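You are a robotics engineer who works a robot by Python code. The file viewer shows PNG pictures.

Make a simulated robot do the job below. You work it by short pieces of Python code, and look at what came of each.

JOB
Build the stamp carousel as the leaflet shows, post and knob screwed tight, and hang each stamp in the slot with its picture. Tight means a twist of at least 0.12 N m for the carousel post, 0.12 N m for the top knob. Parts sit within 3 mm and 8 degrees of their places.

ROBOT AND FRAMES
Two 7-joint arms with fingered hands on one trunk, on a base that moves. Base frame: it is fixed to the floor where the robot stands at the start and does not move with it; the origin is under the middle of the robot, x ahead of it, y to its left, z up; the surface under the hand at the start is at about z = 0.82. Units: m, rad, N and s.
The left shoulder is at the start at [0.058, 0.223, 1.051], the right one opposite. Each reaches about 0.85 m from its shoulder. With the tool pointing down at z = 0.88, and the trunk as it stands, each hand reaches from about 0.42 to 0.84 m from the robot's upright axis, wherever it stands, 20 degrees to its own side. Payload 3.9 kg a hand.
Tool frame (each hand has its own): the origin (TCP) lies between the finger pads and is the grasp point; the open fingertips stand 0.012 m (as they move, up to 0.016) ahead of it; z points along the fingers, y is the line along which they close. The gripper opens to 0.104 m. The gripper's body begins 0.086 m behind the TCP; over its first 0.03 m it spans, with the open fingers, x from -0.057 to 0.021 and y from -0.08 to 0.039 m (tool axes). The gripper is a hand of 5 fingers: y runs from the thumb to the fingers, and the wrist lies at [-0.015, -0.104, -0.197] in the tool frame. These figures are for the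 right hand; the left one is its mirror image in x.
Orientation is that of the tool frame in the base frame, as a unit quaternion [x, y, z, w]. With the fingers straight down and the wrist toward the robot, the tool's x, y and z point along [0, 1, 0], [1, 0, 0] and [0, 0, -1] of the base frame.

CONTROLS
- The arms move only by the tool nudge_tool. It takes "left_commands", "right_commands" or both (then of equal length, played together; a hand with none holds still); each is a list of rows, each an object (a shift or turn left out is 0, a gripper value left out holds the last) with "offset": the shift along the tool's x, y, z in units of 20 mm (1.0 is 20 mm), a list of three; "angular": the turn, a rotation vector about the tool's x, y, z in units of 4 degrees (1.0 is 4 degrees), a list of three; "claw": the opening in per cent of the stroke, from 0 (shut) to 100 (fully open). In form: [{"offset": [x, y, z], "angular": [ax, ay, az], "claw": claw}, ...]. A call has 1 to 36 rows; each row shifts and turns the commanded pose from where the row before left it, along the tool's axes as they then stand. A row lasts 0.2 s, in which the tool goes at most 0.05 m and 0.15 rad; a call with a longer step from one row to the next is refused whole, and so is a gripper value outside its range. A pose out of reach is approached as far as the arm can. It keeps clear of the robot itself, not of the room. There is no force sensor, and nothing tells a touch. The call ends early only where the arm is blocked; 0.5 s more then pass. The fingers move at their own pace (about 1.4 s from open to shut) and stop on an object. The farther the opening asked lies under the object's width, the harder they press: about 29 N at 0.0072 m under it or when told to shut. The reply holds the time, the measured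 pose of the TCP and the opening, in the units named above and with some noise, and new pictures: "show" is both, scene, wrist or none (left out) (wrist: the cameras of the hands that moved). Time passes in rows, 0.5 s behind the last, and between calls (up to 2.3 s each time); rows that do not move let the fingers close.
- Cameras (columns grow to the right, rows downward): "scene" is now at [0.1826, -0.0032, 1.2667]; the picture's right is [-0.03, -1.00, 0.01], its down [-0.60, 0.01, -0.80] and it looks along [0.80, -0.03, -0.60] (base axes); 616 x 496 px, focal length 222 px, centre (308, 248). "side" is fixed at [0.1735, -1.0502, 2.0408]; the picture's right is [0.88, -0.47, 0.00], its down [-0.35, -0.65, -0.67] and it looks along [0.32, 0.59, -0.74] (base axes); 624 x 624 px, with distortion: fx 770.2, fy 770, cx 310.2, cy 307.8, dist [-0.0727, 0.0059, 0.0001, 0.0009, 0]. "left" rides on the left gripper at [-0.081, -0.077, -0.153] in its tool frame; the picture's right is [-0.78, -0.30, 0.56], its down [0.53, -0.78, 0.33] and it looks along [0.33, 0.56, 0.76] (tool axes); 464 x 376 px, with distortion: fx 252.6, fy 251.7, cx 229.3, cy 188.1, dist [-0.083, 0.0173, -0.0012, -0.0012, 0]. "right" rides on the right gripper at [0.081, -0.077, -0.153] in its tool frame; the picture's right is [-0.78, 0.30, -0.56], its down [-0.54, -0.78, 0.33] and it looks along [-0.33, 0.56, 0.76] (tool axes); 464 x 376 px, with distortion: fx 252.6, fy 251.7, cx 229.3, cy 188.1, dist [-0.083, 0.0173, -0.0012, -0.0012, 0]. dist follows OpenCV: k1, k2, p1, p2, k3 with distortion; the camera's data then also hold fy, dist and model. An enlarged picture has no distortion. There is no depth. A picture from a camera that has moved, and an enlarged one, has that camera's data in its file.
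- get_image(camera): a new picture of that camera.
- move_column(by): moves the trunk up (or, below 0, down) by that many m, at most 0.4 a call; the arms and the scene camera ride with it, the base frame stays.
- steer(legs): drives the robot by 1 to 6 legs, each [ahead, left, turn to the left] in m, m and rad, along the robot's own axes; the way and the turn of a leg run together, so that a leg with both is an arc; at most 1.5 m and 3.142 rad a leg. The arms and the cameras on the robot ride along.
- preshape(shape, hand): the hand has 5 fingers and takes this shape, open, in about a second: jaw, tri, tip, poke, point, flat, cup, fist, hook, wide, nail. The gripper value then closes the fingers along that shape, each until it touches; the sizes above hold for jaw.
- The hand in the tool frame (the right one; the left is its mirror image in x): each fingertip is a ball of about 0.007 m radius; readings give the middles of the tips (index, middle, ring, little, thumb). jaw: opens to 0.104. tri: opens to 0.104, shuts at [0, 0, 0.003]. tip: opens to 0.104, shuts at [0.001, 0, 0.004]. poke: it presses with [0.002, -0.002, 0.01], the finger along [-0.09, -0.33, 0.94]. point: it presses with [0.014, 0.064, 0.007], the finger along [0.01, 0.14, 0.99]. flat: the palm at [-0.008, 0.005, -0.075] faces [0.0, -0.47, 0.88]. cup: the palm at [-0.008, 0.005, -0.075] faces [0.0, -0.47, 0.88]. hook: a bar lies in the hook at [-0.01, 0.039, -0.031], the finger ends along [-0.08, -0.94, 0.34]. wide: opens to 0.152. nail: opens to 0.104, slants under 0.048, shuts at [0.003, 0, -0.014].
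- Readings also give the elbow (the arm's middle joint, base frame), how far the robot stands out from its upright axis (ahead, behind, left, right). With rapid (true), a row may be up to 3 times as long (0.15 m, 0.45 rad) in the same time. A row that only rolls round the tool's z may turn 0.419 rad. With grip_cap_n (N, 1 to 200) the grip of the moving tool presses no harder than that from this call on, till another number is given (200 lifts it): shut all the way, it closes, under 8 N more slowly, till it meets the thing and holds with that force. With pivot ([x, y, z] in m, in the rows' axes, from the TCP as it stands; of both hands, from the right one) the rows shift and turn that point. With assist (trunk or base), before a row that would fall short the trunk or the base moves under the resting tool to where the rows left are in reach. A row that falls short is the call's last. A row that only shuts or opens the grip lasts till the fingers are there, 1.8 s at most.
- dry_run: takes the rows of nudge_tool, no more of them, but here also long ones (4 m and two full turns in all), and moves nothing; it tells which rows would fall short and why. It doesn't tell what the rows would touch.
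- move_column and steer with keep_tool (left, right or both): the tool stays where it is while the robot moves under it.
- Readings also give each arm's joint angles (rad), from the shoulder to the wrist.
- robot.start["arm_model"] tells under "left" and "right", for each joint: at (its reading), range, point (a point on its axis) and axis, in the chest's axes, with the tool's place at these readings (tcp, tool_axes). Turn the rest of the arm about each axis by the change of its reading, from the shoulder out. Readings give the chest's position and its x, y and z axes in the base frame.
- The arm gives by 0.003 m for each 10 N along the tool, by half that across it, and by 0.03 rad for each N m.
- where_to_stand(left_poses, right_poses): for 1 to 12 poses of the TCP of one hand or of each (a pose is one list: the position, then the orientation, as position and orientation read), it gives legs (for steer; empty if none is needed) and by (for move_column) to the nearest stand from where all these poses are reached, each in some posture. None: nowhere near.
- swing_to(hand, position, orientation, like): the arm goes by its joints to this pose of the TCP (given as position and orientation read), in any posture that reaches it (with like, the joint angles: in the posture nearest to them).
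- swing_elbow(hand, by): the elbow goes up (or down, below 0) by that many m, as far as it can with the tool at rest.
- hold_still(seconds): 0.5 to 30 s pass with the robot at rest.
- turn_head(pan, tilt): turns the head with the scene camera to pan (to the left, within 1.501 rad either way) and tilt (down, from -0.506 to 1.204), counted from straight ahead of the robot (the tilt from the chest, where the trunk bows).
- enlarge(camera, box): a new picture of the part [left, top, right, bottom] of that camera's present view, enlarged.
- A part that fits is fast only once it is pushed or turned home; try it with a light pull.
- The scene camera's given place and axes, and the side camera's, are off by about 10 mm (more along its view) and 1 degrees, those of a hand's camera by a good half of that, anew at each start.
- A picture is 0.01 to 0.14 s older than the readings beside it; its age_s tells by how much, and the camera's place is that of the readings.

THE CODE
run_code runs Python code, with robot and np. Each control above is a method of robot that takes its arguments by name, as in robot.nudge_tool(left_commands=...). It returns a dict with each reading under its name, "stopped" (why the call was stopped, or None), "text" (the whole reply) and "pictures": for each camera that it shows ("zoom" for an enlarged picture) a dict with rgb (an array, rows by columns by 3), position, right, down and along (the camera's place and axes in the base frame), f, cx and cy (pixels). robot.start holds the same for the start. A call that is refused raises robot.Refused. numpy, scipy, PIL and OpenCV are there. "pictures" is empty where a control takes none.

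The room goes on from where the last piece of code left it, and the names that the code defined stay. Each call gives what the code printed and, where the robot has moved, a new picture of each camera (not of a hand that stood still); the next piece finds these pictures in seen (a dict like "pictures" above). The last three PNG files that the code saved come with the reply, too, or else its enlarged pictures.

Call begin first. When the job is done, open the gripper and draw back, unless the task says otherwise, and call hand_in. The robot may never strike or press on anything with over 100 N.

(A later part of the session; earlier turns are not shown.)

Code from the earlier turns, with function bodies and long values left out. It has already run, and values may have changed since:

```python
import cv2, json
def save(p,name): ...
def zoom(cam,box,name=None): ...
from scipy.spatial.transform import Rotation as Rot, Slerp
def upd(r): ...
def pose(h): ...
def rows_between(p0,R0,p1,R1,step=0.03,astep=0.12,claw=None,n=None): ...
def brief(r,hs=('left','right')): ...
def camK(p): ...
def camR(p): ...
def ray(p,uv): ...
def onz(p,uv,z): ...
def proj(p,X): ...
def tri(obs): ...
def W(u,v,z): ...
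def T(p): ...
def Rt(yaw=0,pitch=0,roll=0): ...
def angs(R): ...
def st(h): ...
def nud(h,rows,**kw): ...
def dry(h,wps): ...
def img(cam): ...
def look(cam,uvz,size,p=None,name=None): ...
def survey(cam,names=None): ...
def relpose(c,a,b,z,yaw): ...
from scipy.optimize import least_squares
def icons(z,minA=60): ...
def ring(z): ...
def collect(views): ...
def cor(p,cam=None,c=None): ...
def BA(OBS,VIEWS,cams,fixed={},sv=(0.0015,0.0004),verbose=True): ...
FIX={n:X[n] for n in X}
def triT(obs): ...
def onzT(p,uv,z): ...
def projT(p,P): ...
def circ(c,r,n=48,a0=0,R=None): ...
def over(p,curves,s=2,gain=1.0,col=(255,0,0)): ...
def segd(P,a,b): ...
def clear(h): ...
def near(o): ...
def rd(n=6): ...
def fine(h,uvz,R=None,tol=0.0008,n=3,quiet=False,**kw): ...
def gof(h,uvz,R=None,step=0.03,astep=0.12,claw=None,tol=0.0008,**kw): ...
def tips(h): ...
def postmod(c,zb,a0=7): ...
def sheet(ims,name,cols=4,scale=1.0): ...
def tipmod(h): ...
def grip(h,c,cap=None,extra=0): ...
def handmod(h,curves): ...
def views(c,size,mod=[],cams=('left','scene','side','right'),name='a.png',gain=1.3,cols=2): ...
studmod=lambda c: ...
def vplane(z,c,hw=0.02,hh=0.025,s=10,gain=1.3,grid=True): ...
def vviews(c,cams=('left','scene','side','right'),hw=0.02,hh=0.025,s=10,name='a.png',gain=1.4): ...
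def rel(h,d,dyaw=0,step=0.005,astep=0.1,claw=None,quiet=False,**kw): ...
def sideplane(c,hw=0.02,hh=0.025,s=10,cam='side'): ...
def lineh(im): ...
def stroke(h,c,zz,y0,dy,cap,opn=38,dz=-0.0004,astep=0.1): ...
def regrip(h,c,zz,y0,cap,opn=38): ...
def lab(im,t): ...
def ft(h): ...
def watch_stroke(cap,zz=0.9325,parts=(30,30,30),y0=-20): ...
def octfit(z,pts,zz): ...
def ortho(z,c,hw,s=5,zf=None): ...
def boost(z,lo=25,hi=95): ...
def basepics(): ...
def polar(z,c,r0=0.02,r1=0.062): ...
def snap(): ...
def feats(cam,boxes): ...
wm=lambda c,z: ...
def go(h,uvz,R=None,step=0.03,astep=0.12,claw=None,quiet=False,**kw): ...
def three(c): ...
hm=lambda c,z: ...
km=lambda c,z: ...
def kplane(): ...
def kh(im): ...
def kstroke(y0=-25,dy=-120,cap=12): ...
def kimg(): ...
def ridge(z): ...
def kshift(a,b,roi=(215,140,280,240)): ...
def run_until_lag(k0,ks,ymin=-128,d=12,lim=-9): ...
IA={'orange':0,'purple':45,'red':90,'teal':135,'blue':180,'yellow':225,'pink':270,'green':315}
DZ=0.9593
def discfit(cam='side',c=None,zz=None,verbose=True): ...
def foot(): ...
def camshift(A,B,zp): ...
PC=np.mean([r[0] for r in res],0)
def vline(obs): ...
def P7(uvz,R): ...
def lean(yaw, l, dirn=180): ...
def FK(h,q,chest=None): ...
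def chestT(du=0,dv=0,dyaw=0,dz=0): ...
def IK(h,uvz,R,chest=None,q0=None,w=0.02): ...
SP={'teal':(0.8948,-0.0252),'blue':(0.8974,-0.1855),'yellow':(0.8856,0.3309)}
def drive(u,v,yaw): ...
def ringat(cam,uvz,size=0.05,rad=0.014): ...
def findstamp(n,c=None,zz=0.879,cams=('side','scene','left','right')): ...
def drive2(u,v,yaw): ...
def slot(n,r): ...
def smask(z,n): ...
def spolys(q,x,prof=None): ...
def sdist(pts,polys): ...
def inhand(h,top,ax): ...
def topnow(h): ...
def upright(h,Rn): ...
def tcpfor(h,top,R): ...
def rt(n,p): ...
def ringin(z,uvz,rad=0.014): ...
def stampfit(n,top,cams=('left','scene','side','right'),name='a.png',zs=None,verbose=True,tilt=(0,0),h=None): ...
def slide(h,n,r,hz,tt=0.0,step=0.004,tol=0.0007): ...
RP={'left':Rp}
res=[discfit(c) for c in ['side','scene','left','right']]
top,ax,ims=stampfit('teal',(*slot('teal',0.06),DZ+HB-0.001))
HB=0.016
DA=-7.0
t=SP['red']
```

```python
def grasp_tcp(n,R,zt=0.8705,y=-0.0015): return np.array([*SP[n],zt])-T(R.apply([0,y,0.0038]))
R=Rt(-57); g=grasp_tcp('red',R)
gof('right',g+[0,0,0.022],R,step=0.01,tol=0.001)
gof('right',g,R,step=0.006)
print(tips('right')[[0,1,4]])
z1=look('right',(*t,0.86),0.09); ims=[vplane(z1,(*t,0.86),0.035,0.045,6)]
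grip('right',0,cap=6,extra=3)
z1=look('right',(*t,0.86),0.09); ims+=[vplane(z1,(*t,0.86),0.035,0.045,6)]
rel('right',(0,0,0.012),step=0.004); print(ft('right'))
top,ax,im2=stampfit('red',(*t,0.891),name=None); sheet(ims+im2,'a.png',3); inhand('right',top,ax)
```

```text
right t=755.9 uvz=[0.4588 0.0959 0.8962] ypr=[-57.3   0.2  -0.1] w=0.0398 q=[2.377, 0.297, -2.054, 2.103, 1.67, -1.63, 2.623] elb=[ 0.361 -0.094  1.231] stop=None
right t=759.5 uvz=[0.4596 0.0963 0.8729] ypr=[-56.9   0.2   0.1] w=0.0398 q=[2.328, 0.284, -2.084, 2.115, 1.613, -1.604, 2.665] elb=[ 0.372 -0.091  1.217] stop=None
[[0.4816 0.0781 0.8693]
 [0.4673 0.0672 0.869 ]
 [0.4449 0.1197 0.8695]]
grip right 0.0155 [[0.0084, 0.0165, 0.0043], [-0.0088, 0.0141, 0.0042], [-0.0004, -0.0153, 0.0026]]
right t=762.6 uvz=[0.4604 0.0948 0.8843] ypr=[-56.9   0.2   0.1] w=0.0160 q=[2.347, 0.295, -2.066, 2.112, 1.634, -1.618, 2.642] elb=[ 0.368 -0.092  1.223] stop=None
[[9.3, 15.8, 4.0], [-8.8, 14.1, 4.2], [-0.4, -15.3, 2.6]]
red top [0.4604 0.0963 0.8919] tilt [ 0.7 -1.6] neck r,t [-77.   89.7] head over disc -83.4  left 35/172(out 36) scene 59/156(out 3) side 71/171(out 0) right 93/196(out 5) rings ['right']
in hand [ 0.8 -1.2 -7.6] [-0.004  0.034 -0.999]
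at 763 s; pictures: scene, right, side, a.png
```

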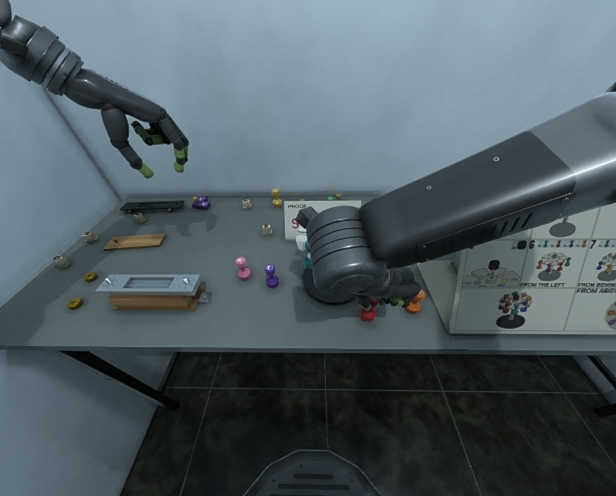

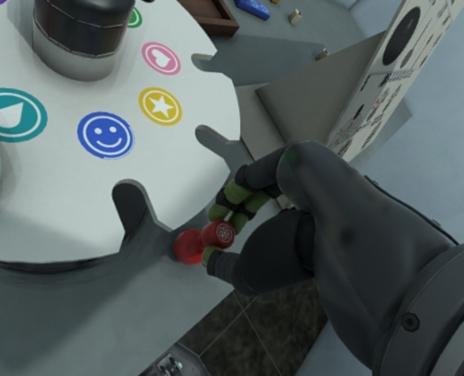

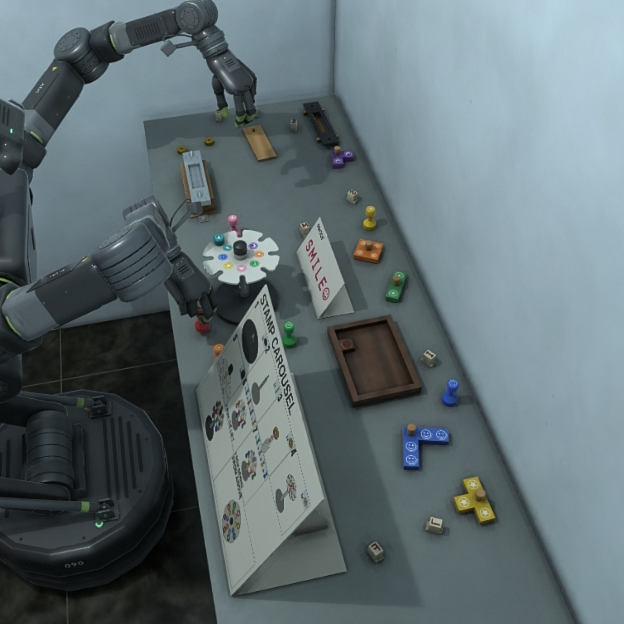

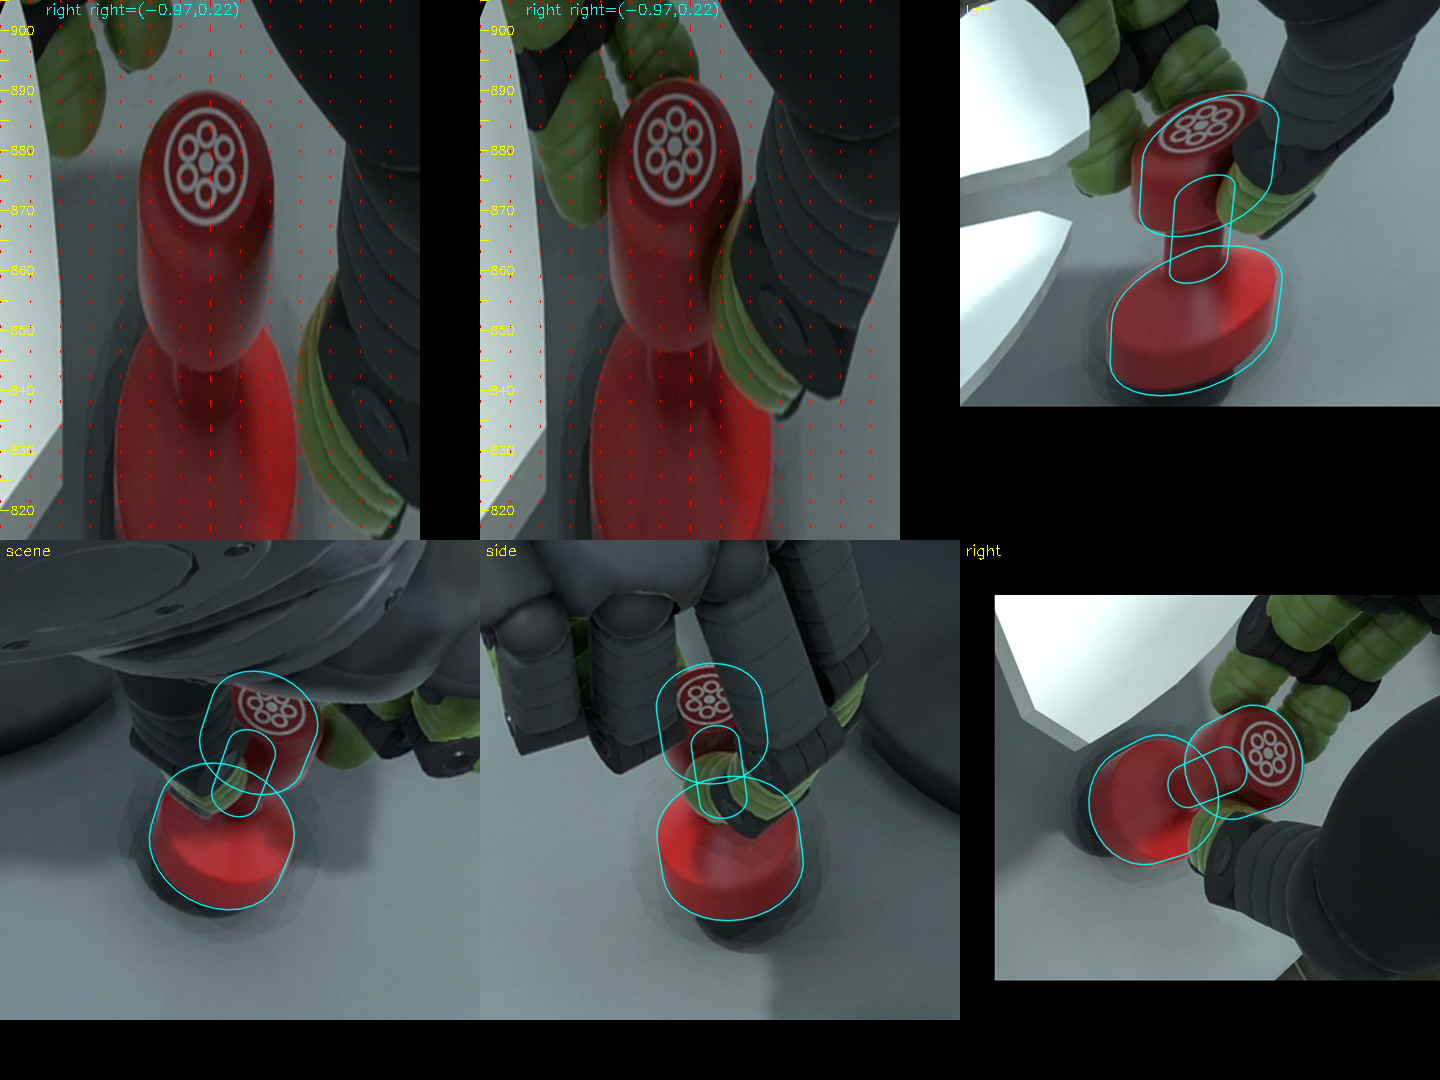

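```python
go('left',(0.63,0.52,1.07),Rt(-60),quiet=True)
go('right',(0.454,0.091,0.93),R,step=0.012,quiet=True)
go('right',(0.452,0.09,1.06),R,step=0.02,quiet=True)
def stage(h,n,yaw,r=0.102,hz=0.007,zc=1.06,R0=None):
    RP[h]=upright(h,Rt(yaw) if R0 is None else R0)
    A=tcpfor(h,(*slot(n,r),DZ+HB+hz),RP[h]); A2=tcpfor(h,(*slot(n,r+0.006),DZ+HB+hz),RP[h])
    go(h,(*A2[:2],zc),RP[h],step=0.02,astep=0.1,quiet=True); print(clear(h))
    go(h,A2+[0,0,0.01],RP[h],step=0.015,quiet=True)
    gof(h,A,RP[h],step=0.005); print(clear(h),ft(h))
    t_,a_=topnow(h); print(' model r,t',(np.array(rt(n,t_-0.025*a_))*1000).round(1),'hz %.1f'%((t_[2]-HB-DZ)*1000))
stage('right','red',-47)
top,ax,ims=stampfit('red',topnow('right')[0])
for c in ['side','scene','left','right']: discfit(c)
print(tips('right')[[0,1,4]])
```

```text
leaflet: forearm 0.269 hand 0.313 cam 0.444 | wall elbow 0.870
right t=773.9 uvz=[0.5721 0.2623 0.9755] ypr=[-47.    1.9  -0.1] w=0.0143 q=[2.142, -0.112, -1.73, 1.271, 1.442, -1.871, 2.087] elb=[0.395 0.042 1.183] stop=None
leaflet: forearm 0.220 hand 0.308 cam 0.424 | wall elbow 0.888 [[8.6, 15.4, 4.3], [-7.9, 13.9, 3.7], [-0.2, -15.2, 2.5]]
 model r,t [102.4  -0.7] hz 7.7
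red top [0.5725 0.2639 0.9818] tilt [-0.1 -0.7] neck r,t [102.6  -1.5] head over disc 6.5  left 71/172(out 2) scene 35/162(out 9) side 25/217(out 0) right 68/155(out 3) rings ['scene', 'right']
side disc [0.5591 0.1613] orange at -7.03 n 7 / 7
scene disc [0.558  0.1624] orange at -7.03 n 6 / 6
[[0.589  0.2568 0.9717]
 [0.5759 0.2467 0.9723]
 [0.5617 0.2732 0.9725]]
at 774 s; pictures: scene, right, left, side, a.png
```

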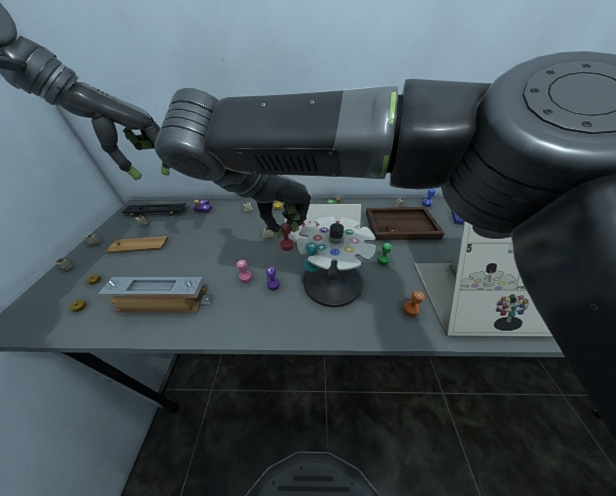

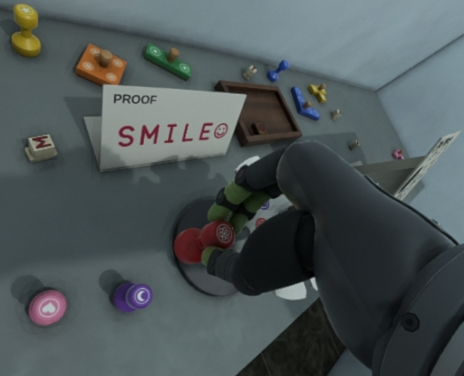

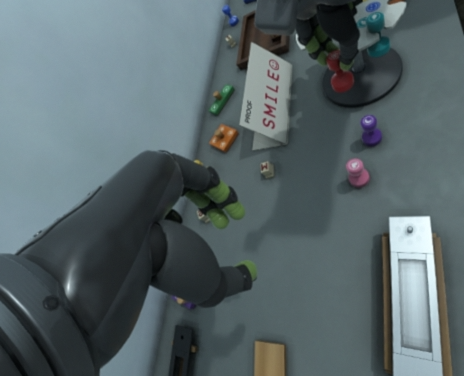

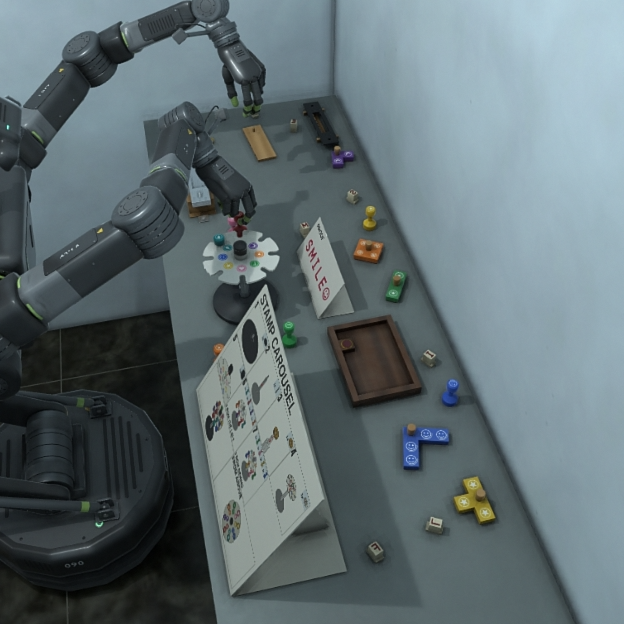

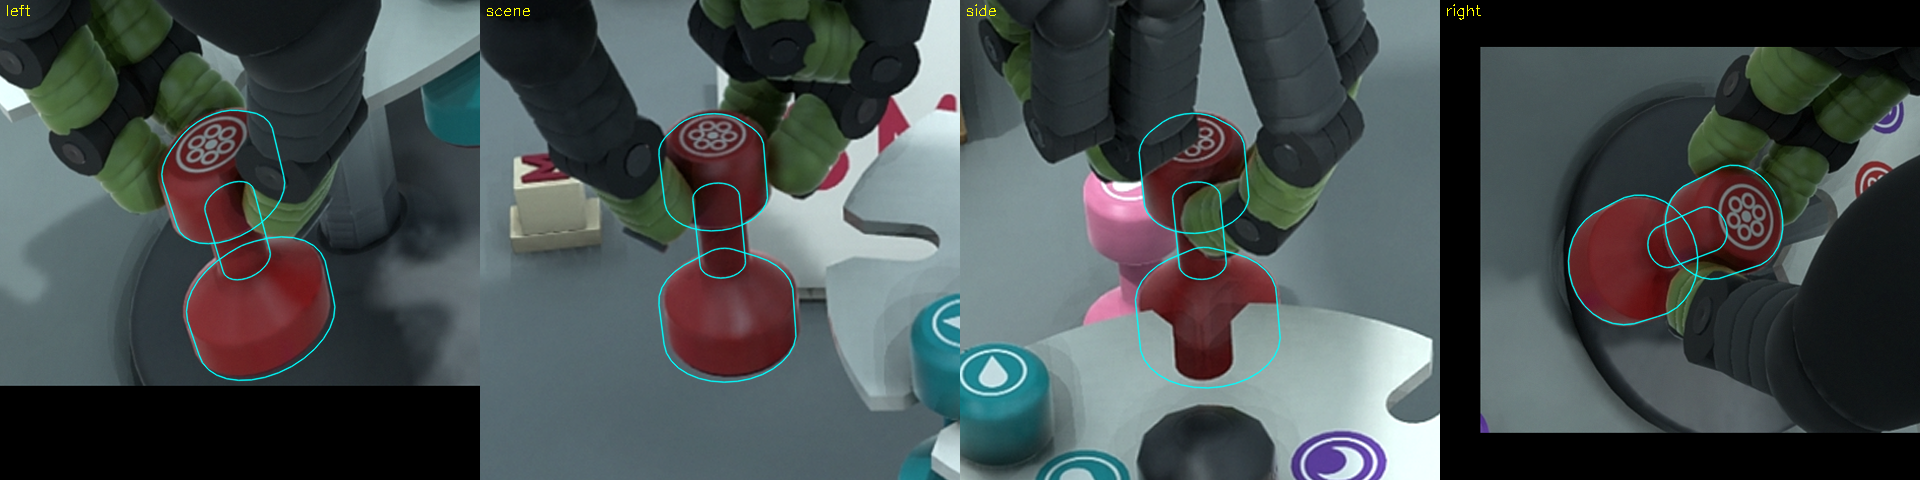

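```python
inhand('right',top,ax)
slide('right','red',0.076,0.0065,tt=-0.0005)
top,ax,ims=stampfit('red',topnow('right')[0],name=None)
discfit('side')
tt=rt('red',top-0.025*ax)[1]
if abs(tt+0.0005)<0.002:
    slide('right','red',0.0595,0.0065,tt=-0.0005,step=0.003)
    top,ax,ims2=stampfit('red',topnow('right')[0],name=None); ims+=ims2
    discfit('side')
sheet(ims,'a.png',4); print(ft('right'),tips('right')[[0,1,4]])
```

```text
in hand [ 1.3 -0.7 -6.4] [-0.011  0.041 -0.999]
right t=777.9 uvz=[0.5685 0.2361 0.975 ] ypr=[-47.1   2.1   0.1] w=0.0165 q=[2.143, -0.024, -1.724, 1.382, 1.433, -1.878, 2.115] elb=[0.398 0.01  1.184] stop=None
 model r,t [76.1 -1.2] hz 6.0
red top [0.5699 0.2366 0.9821] tilt [2.8 0.8] neck r,t [74.4 -1. ] head over disc 6.8  left 73/179(out 2) scene 25/167(out 5) side 21/241(out 0) right 103/197(out 0) rings ['scene', 'right']
side disc [0.559  0.1614] orange at -6.39 n 7 / 7
right t=782.3 uvz=[0.5659 0.2206 0.974 ] ypr=[-47.    1.7  -0.7] w=0.0161 q=[2.182, 0.01, -1.787, 1.431, 1.489, -1.829, 2.122] elb=[0.394 0.001 1.196] stop=None
 model r,t [60.4 -0.3] hz 5.0
red top [0.5661 0.2208 0.9818] tilt [ 0.1 -3.7] neck r,t [60.4 -0.2] head over disc 6.5  left 48/166(out 19) scene 70/261(out 12) side 37/171(out 0) right 46/179(out 19) rings ['scene', 'right']
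side disc [0.559  0.1611] orange at -6.41 n 7 / 7
[[8.5, 15.5, 3.8], [-8.5, 13.9, 3.8], [-0.2, -15.2, 2.5]] [[0.5828 0.215  0.9706]
 [0.5692 0.2045 0.9707]
 [0.5554 0.2315 0.971 ]]
at 782 s; pictures: scene, right, side, a.png
```

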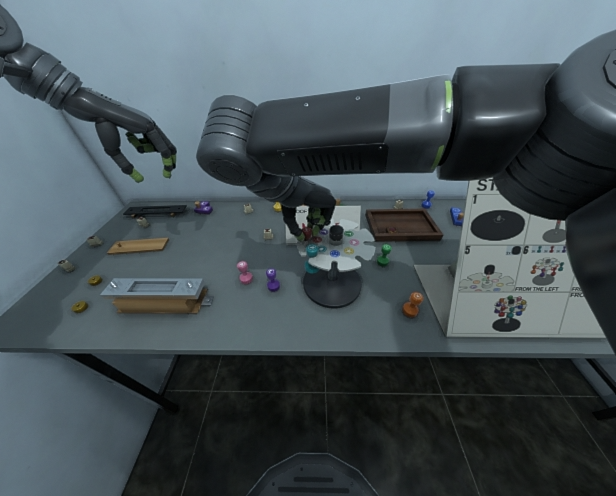

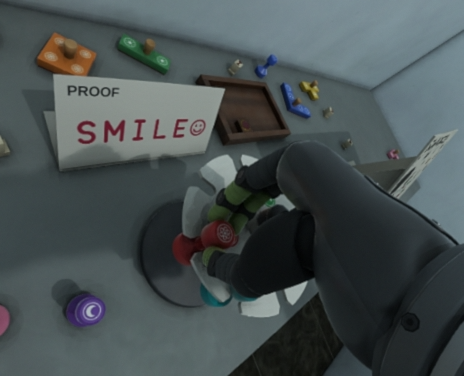

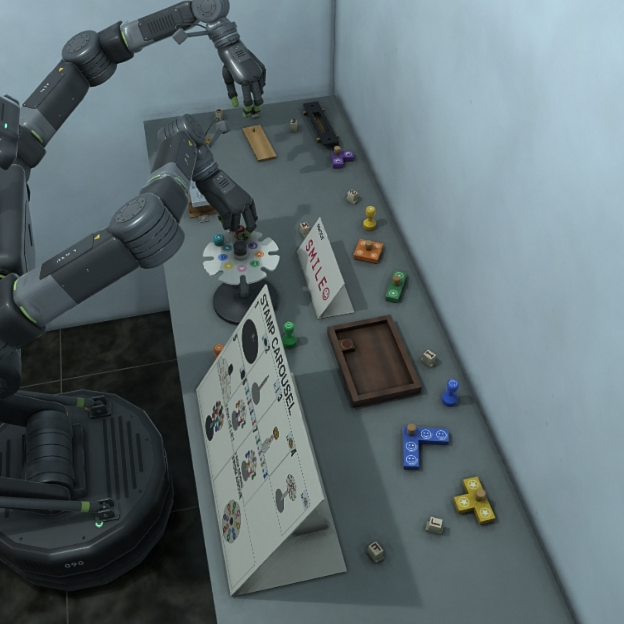

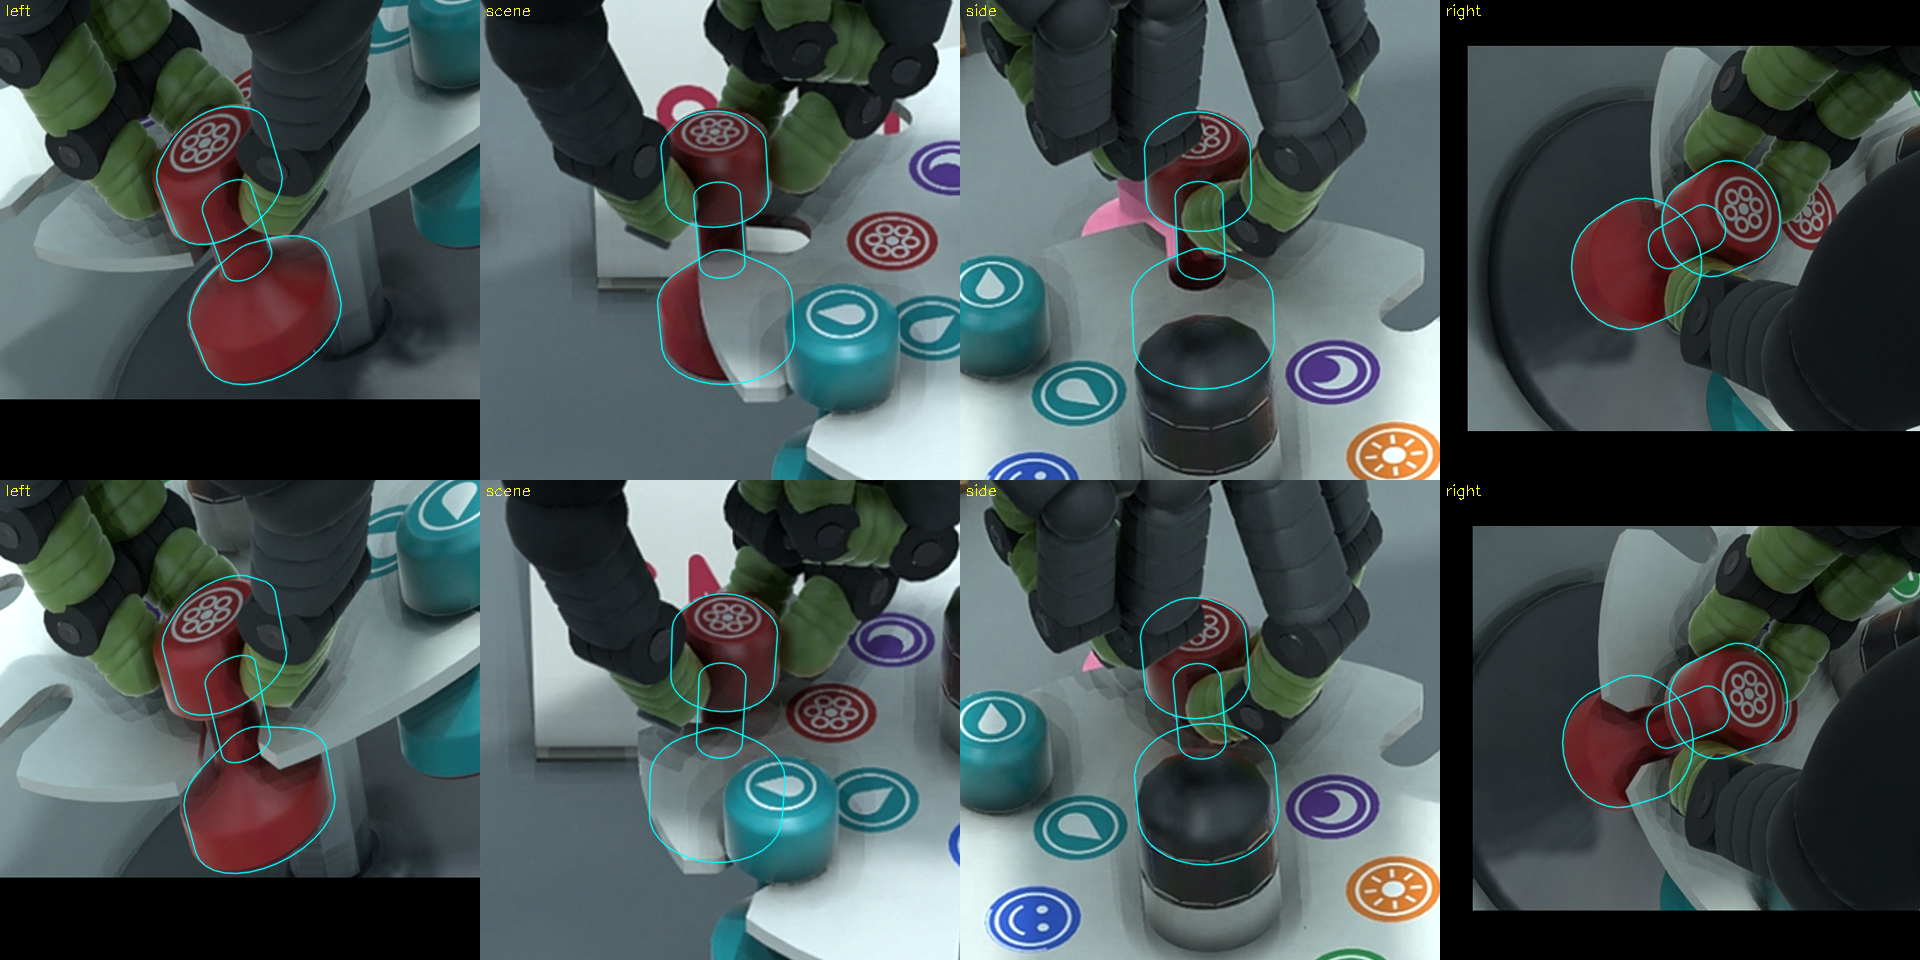

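```python
def release(h,n,dz,op=30):
    rel(h,(0,0,-dz),step=0.0015,quiet=True); print('tips z',tips(h)[[0,1,4],2])
    nud(h,[{'claw':19},{},{'claw':24},{},{'claw':op},{},{}]); print(ft(h))
    rel(h,(0,0,0.028),step=0.006,quiet=True); rel(h,(0,0,0.05),step=0.015)
release('right','red',0.0035)
top,ax,ims=stampfit('red',(*slot('red',0.06),DZ+HB))
discfit('side');discfit('scene')
```

```text
tips z [0.9677 0.9676 0.9663]
[[8.6, 21.4, 3.7], [-9.0, 21.8, 4.3], [0.0, -22.7, 2.7]]
right t=788.6 uvz=[0.5664 0.2207 1.0493] ypr=[-46.8   1.9  -0.6] w=0.0279 q=[2.391, -0.016, -1.815, 1.309, 1.651, -1.84, 1.977] elb=[0.363 0.012 1.244] stop=None
red top [0.5668 0.2219 0.9737] tilt [-1.3  1.8] neck r,t [59.3 -1.6] head over disc -1.6  left 43/153(out 32) scene 62/238(out 0) side 68/229(out 0) right 62/173(out 33) rings ['scene', 'side', 'right']
side disc [0.559  0.1622] orange at -7.11 n 2 / 7
scene disc [0.5583 0.1619] orange at -5.40 n 2 / 6
at 789 s; pictures: scene, right, side, a.png
```

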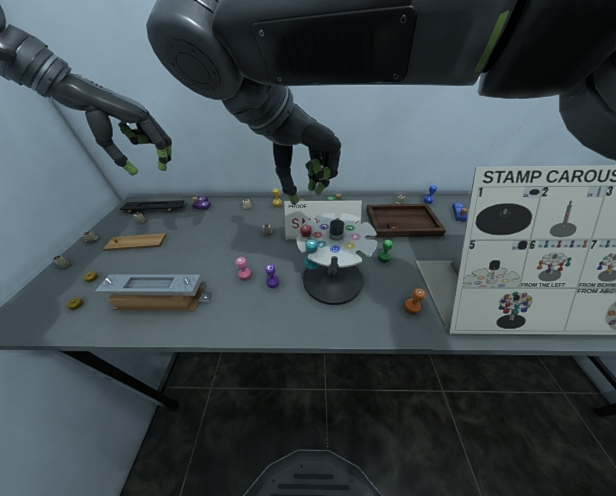

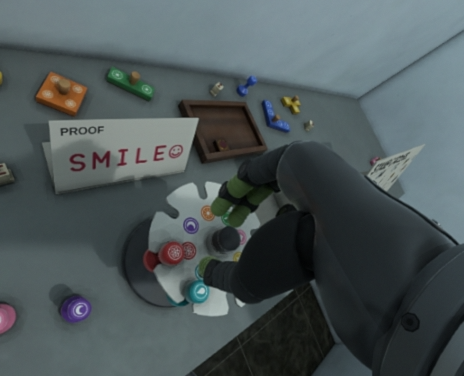

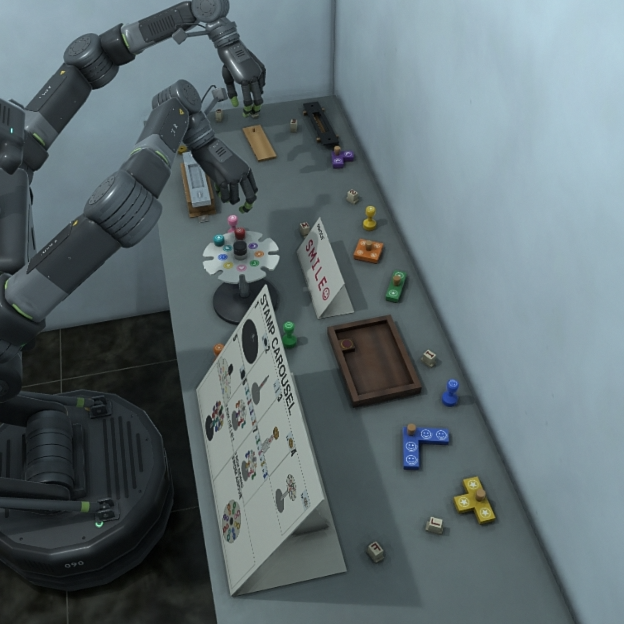

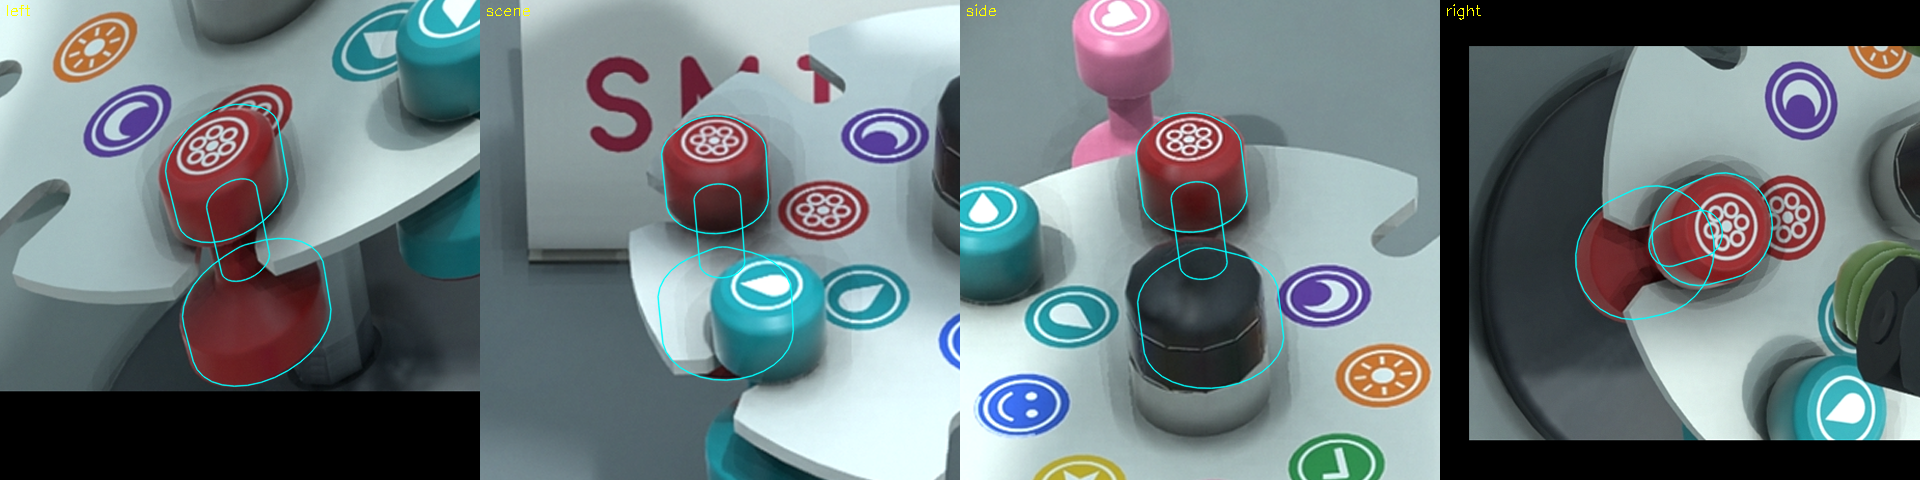

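```python
go('right',(0.50,0.12,1.10),Rt(-15),quiet=True)
go('right',(0.44,0.0,1.10),Rt(25)); print(clear('right'))
def disc3d(cams=('side','scene','left','right'),name='a.png'):
    O=[];zs={}
    for k in cams:
        z=look(k,(*PC,DZ),0.15)
        if z is None: continue
        zs[k]=z
        for n,l in icons(z).items():
            for uv,A in l:
                p=onzT(z,uv,DZ)[:2]
                if np.linalg.norm(p-slot(n,0.037))<0.007: O.append((k,n,z,uv))
    ks=sorted({o[0] for o in O})
    def f(x,ks_=None):
        R=Rot.from_rotvec([-x[5],x[4],0])*Rot.from_euler('z',x[3]); r=[]
        for k,n,z,uv in O:
            P=x[:3]+R.apply(0.037*np.array([np.cos(np.radians(IA[n])),np.sin(np.radians(IA[n])),0])); q=cor(z)
            i=ks.index(k); r.append((projT(z,P)[0]-uv)*np.linalg.norm(W(*P)-q['position'])/q['f']*1000-x[6+2*i:8+2*i])
        return np.r_[np.concatenate(r)/0.1,x[6:]/0.7]
    s=least_squares(f,np.r_[*PC,DZ,np.radians(DA),0,0,np.zeros(2*len(ks))],loss='cauchy',x_scale=np.r_[[1e-3]*3,[1e-2]*3,np.ones(2*len(ks))])
    x=s.x; e=np.abs(s.fun[:2*len(O)]).reshape(-1,2).max(1)
    print('disc3d c',x[:3].round(4),'ang %.2f'%np.degrees(x[3]),'tilt',np.degrees(x[4:6]).round(2),'inl',(e<2.5).sum(),'/',len(e),dict(zip(ks,x[6:].reshape(-1,2).round(1).tolist())))
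    if name: sheet([cv2.resize(np.clip(np.asarray(z['rgb'])*1.2,0,255).astype('uint8'),None,fx=800/z['rgb'].shape[1],fy=800/z['rgb'].shape[1],interpolation=cv2.INTER_CUBIC) for z in zs.values()],name,2)
    return x[:6]
x=disc3d()
```

```text
right t=792.3 uvz=[0.4408 0.0005 1.1025] ypr=[25.2  0.3 -0. ] w=0.0279 q=[2.45, 1.094, -1.475, 2.075, 1.843, -1.496, 0.642] elb=[ 0.227 -0.299  1.16 ] stop=None
leaflet: forearm 0.304 hand 0.130 cam 0.303 | wall elbow 1.229
disc3d c [0.5594 0.1634 0.9583] ang -7.27 tilt [-0.63  2.11] inl 21 / 22 {'left': [0.0, -1.0], 'right': [-0.5, 0.1], 'scene': [-1.4, 0.1], 'side': [0.2, -0.5]}
at 792 s; pictures: scene, right, side, a.png
```

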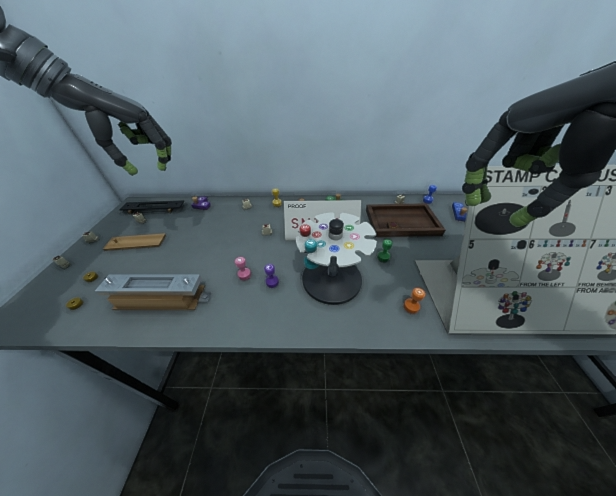

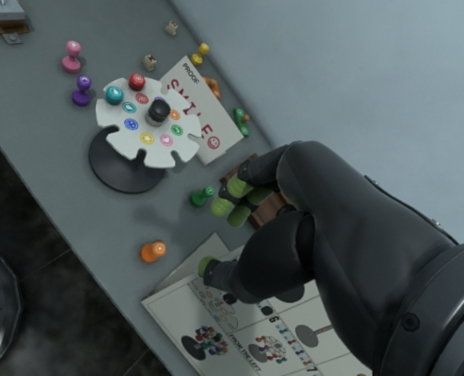

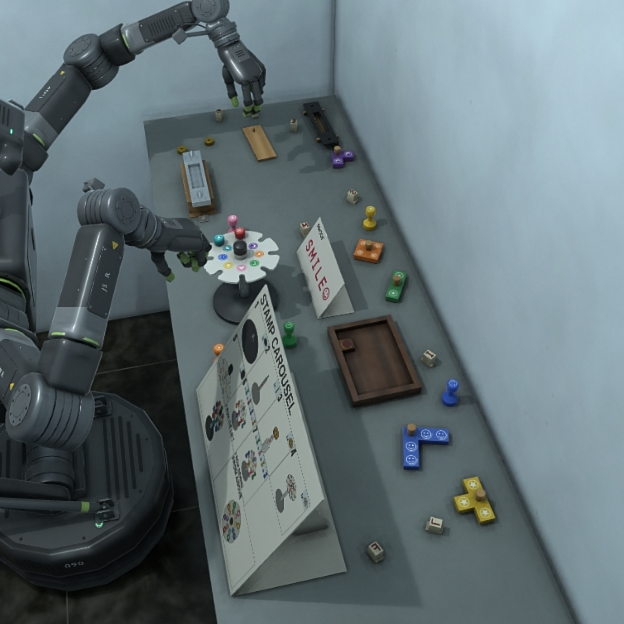

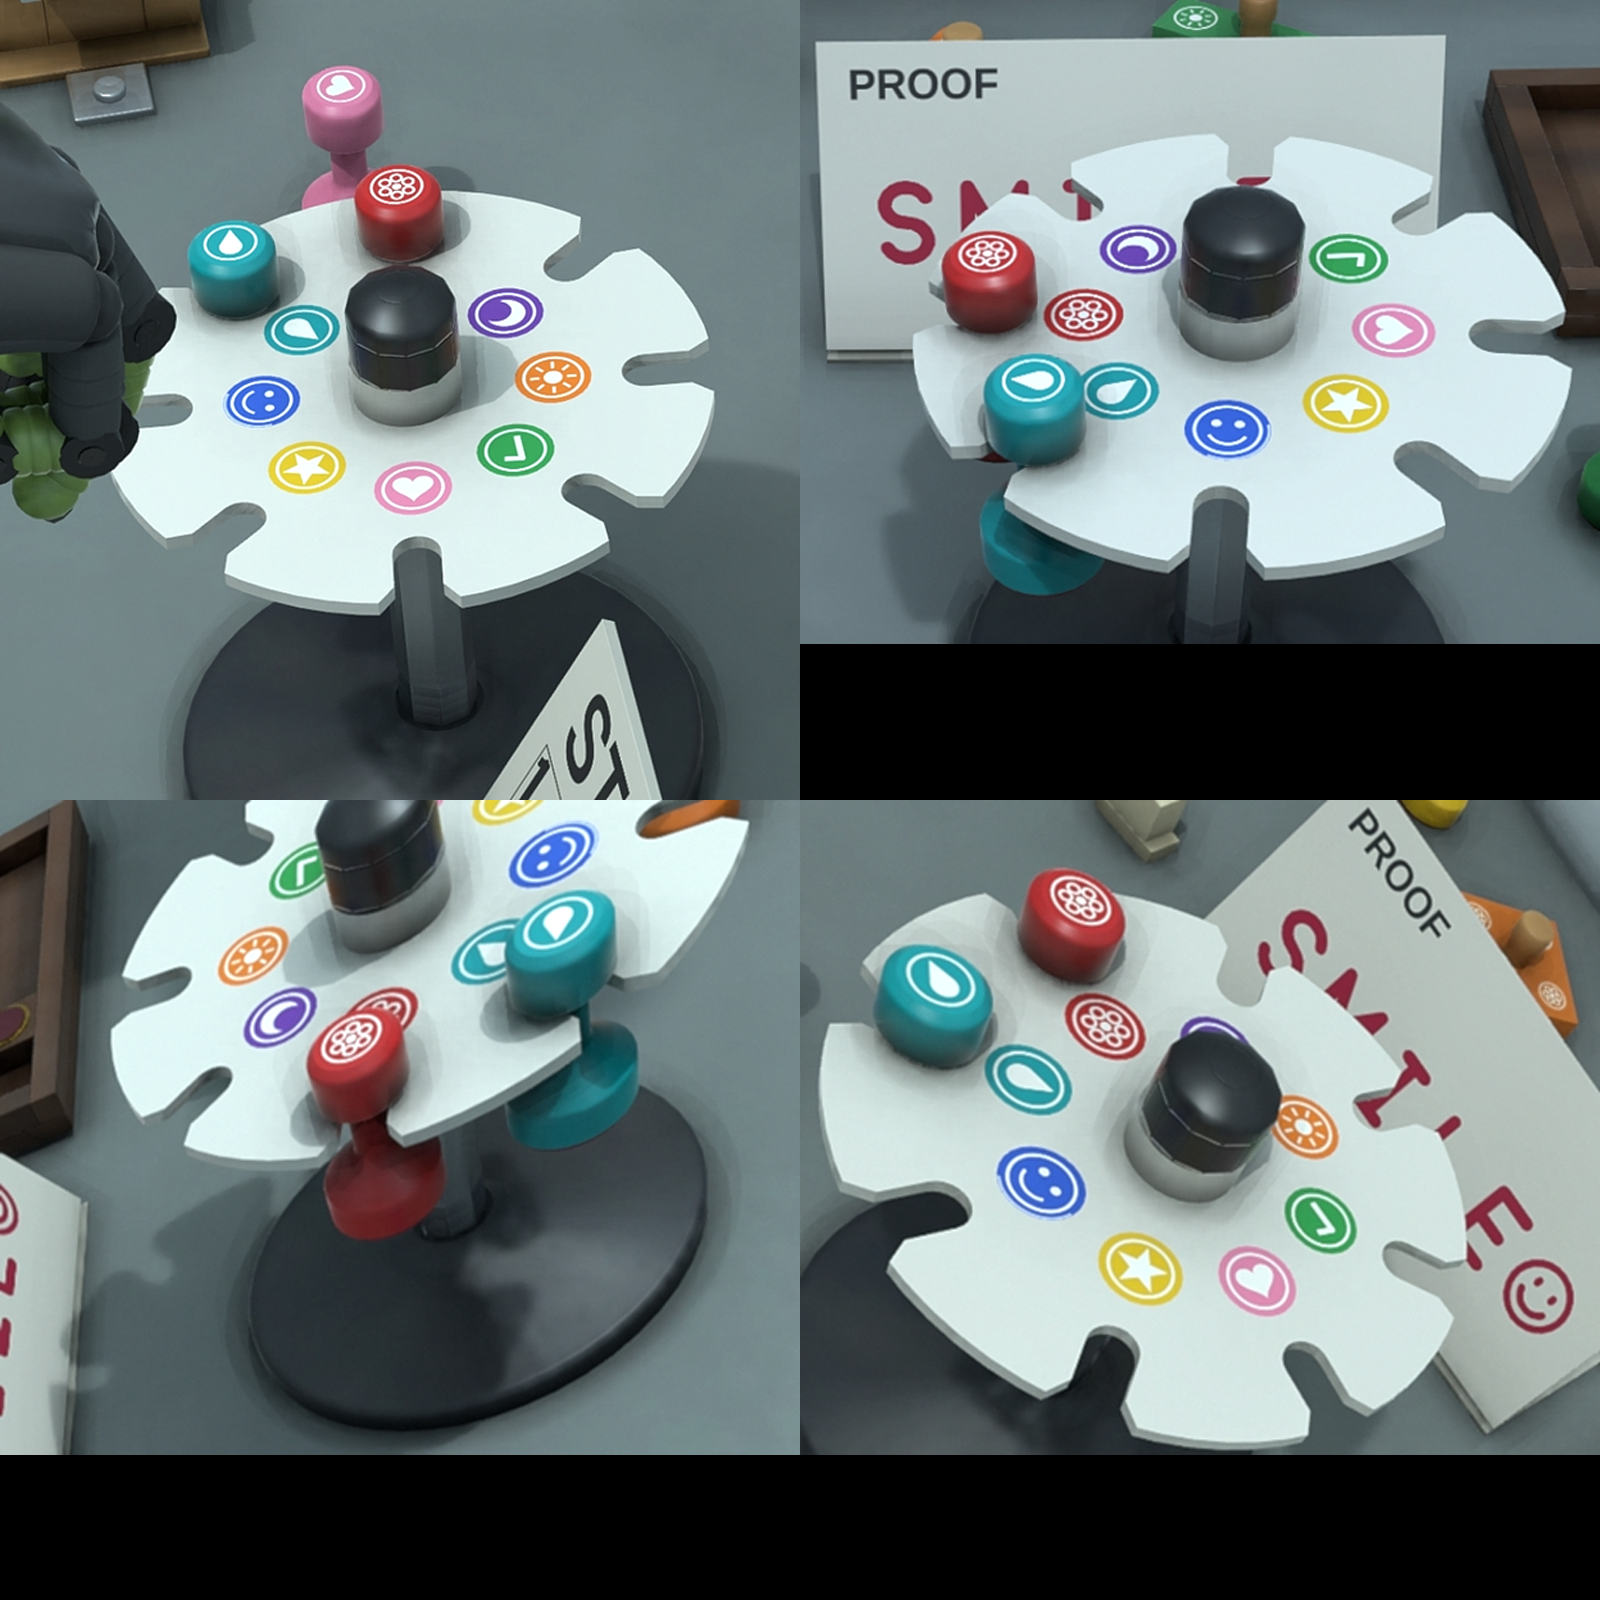

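```python
PC=np.array([0.5587,0.1628]); DZ=0.959; DT=x[4:6].copy(); DA=np.degrees(x[3])
def dzat(p): return DZ-(np.array(p[:2])-PC)@DT
def model(h,n):
    t_,a_=topnow(h); print(' model r,t',(np.array(rt(n,t_-0.025*a_))*1000).round(1),'hz %.1f'%((t_[2]-HB-dzat(t_))*1000))
def slide(h,n,r,hz,tt=0.0,step=0.004,tol=0.0007):
    a=np.radians(DA+IA[n]); p=slot(n,r)+tt*np.array([-np.sin(a),np.cos(a)]); R=RP[h]
    gof(h,tcpfor(h,(*p,dzat(slot(n,min(r,0.07)))+HB+hz),R),R,step=step,tol=tol); model(h,n)
def stage(h,n,yaw,r=0.102,hz=0.007,zc=1.06,R0=None):
    RP[h]=upright(h,Rt(yaw) if R0 is None else R0); zz=dzat(slot(n,0.07))+HB+hz
    A=tcpfor(h,(*slot(n,r),zz),RP[h]); A2=tcpfor(h,(*slot(n,r+0.006),zz),RP[h])
    go(h,(*A2[:2],zc),RP[h],step=0.02,astep=0.1,quiet=True); print(clear(h))
    go(h,A2+[0,0,0.01],RP[h],step=0.015,quiet=True)
    gof(h,A,RP[h],step=0.005); print(clear(h),ft(h)); model(h,n)
def sfit(h,n,**kw):
    top,ax,ims=stampfit(n,topnow(h)[0],**kw); print('   true hz %.1f'%((top[2]-HB-dzat(top))*1000)); return top,ax,ims
t=SP['purple']; R=Rt(-15); g=grasp_tcp('purple',R,zt=0.8712)
r=dry('left',[((t[0],t[1]+0.01,1.03),R),(g,R),((*t,1.06),R),((*slot('purple',0.108),1.06),Rt(-92)),((*slot('purple',0.108),0.977),Rt(-92)),((*slot('purple',0.06),0.977),Rt(-92))])
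go('left',(t[0],t[1]+0.02,1.04),R,claw=40)
go('left',g+[0,0.003,0.045],R,step=0.015)
findstamp('purple')
zs=views((t[0],t[1]-0.03,0.92),0.2,tipmod('left'),cams=('left','scene','side'))
```

```text
every row is in reach
left fingertips at the last pose, as now bent (base frame): [[0.622, 0.012, 0.974], [0.639, 0.005, 0.974], [0.663, 0.03, 1.033], [0.674, 0.028, 1.04], [0.645, 0.055, 0.975]]
left t=795.4 uvz=[0.5471 0.3236 1.0403] ypr=[-15.1   0.1  -0.1] w=0.0383 q=[2.436, 0.709, -1.84, 1.89, 1.616, -1.194, 0.942] elb=[0.299 0.633 1.22 ] stop=None
left t=797.8 uvz=[0.5481 0.3037 0.92  ] ypr=[-15.1   0.1  -0.1] w=0.0383 q=[2.274, 0.672, -1.974, 2.033, 1.304, -1.038, 1.208] elb=[0.332 0.621 1.178] stop=None
purple scene [0.5475 0.3021 0.879 ]
purple left [0.5485 0.3037 0.879 ]
 tri (array([0.5491, 0.3033, 0.8774]), [0.0008, 0.0008])
at 798 s; pictures: scene, left, side, a.png
```

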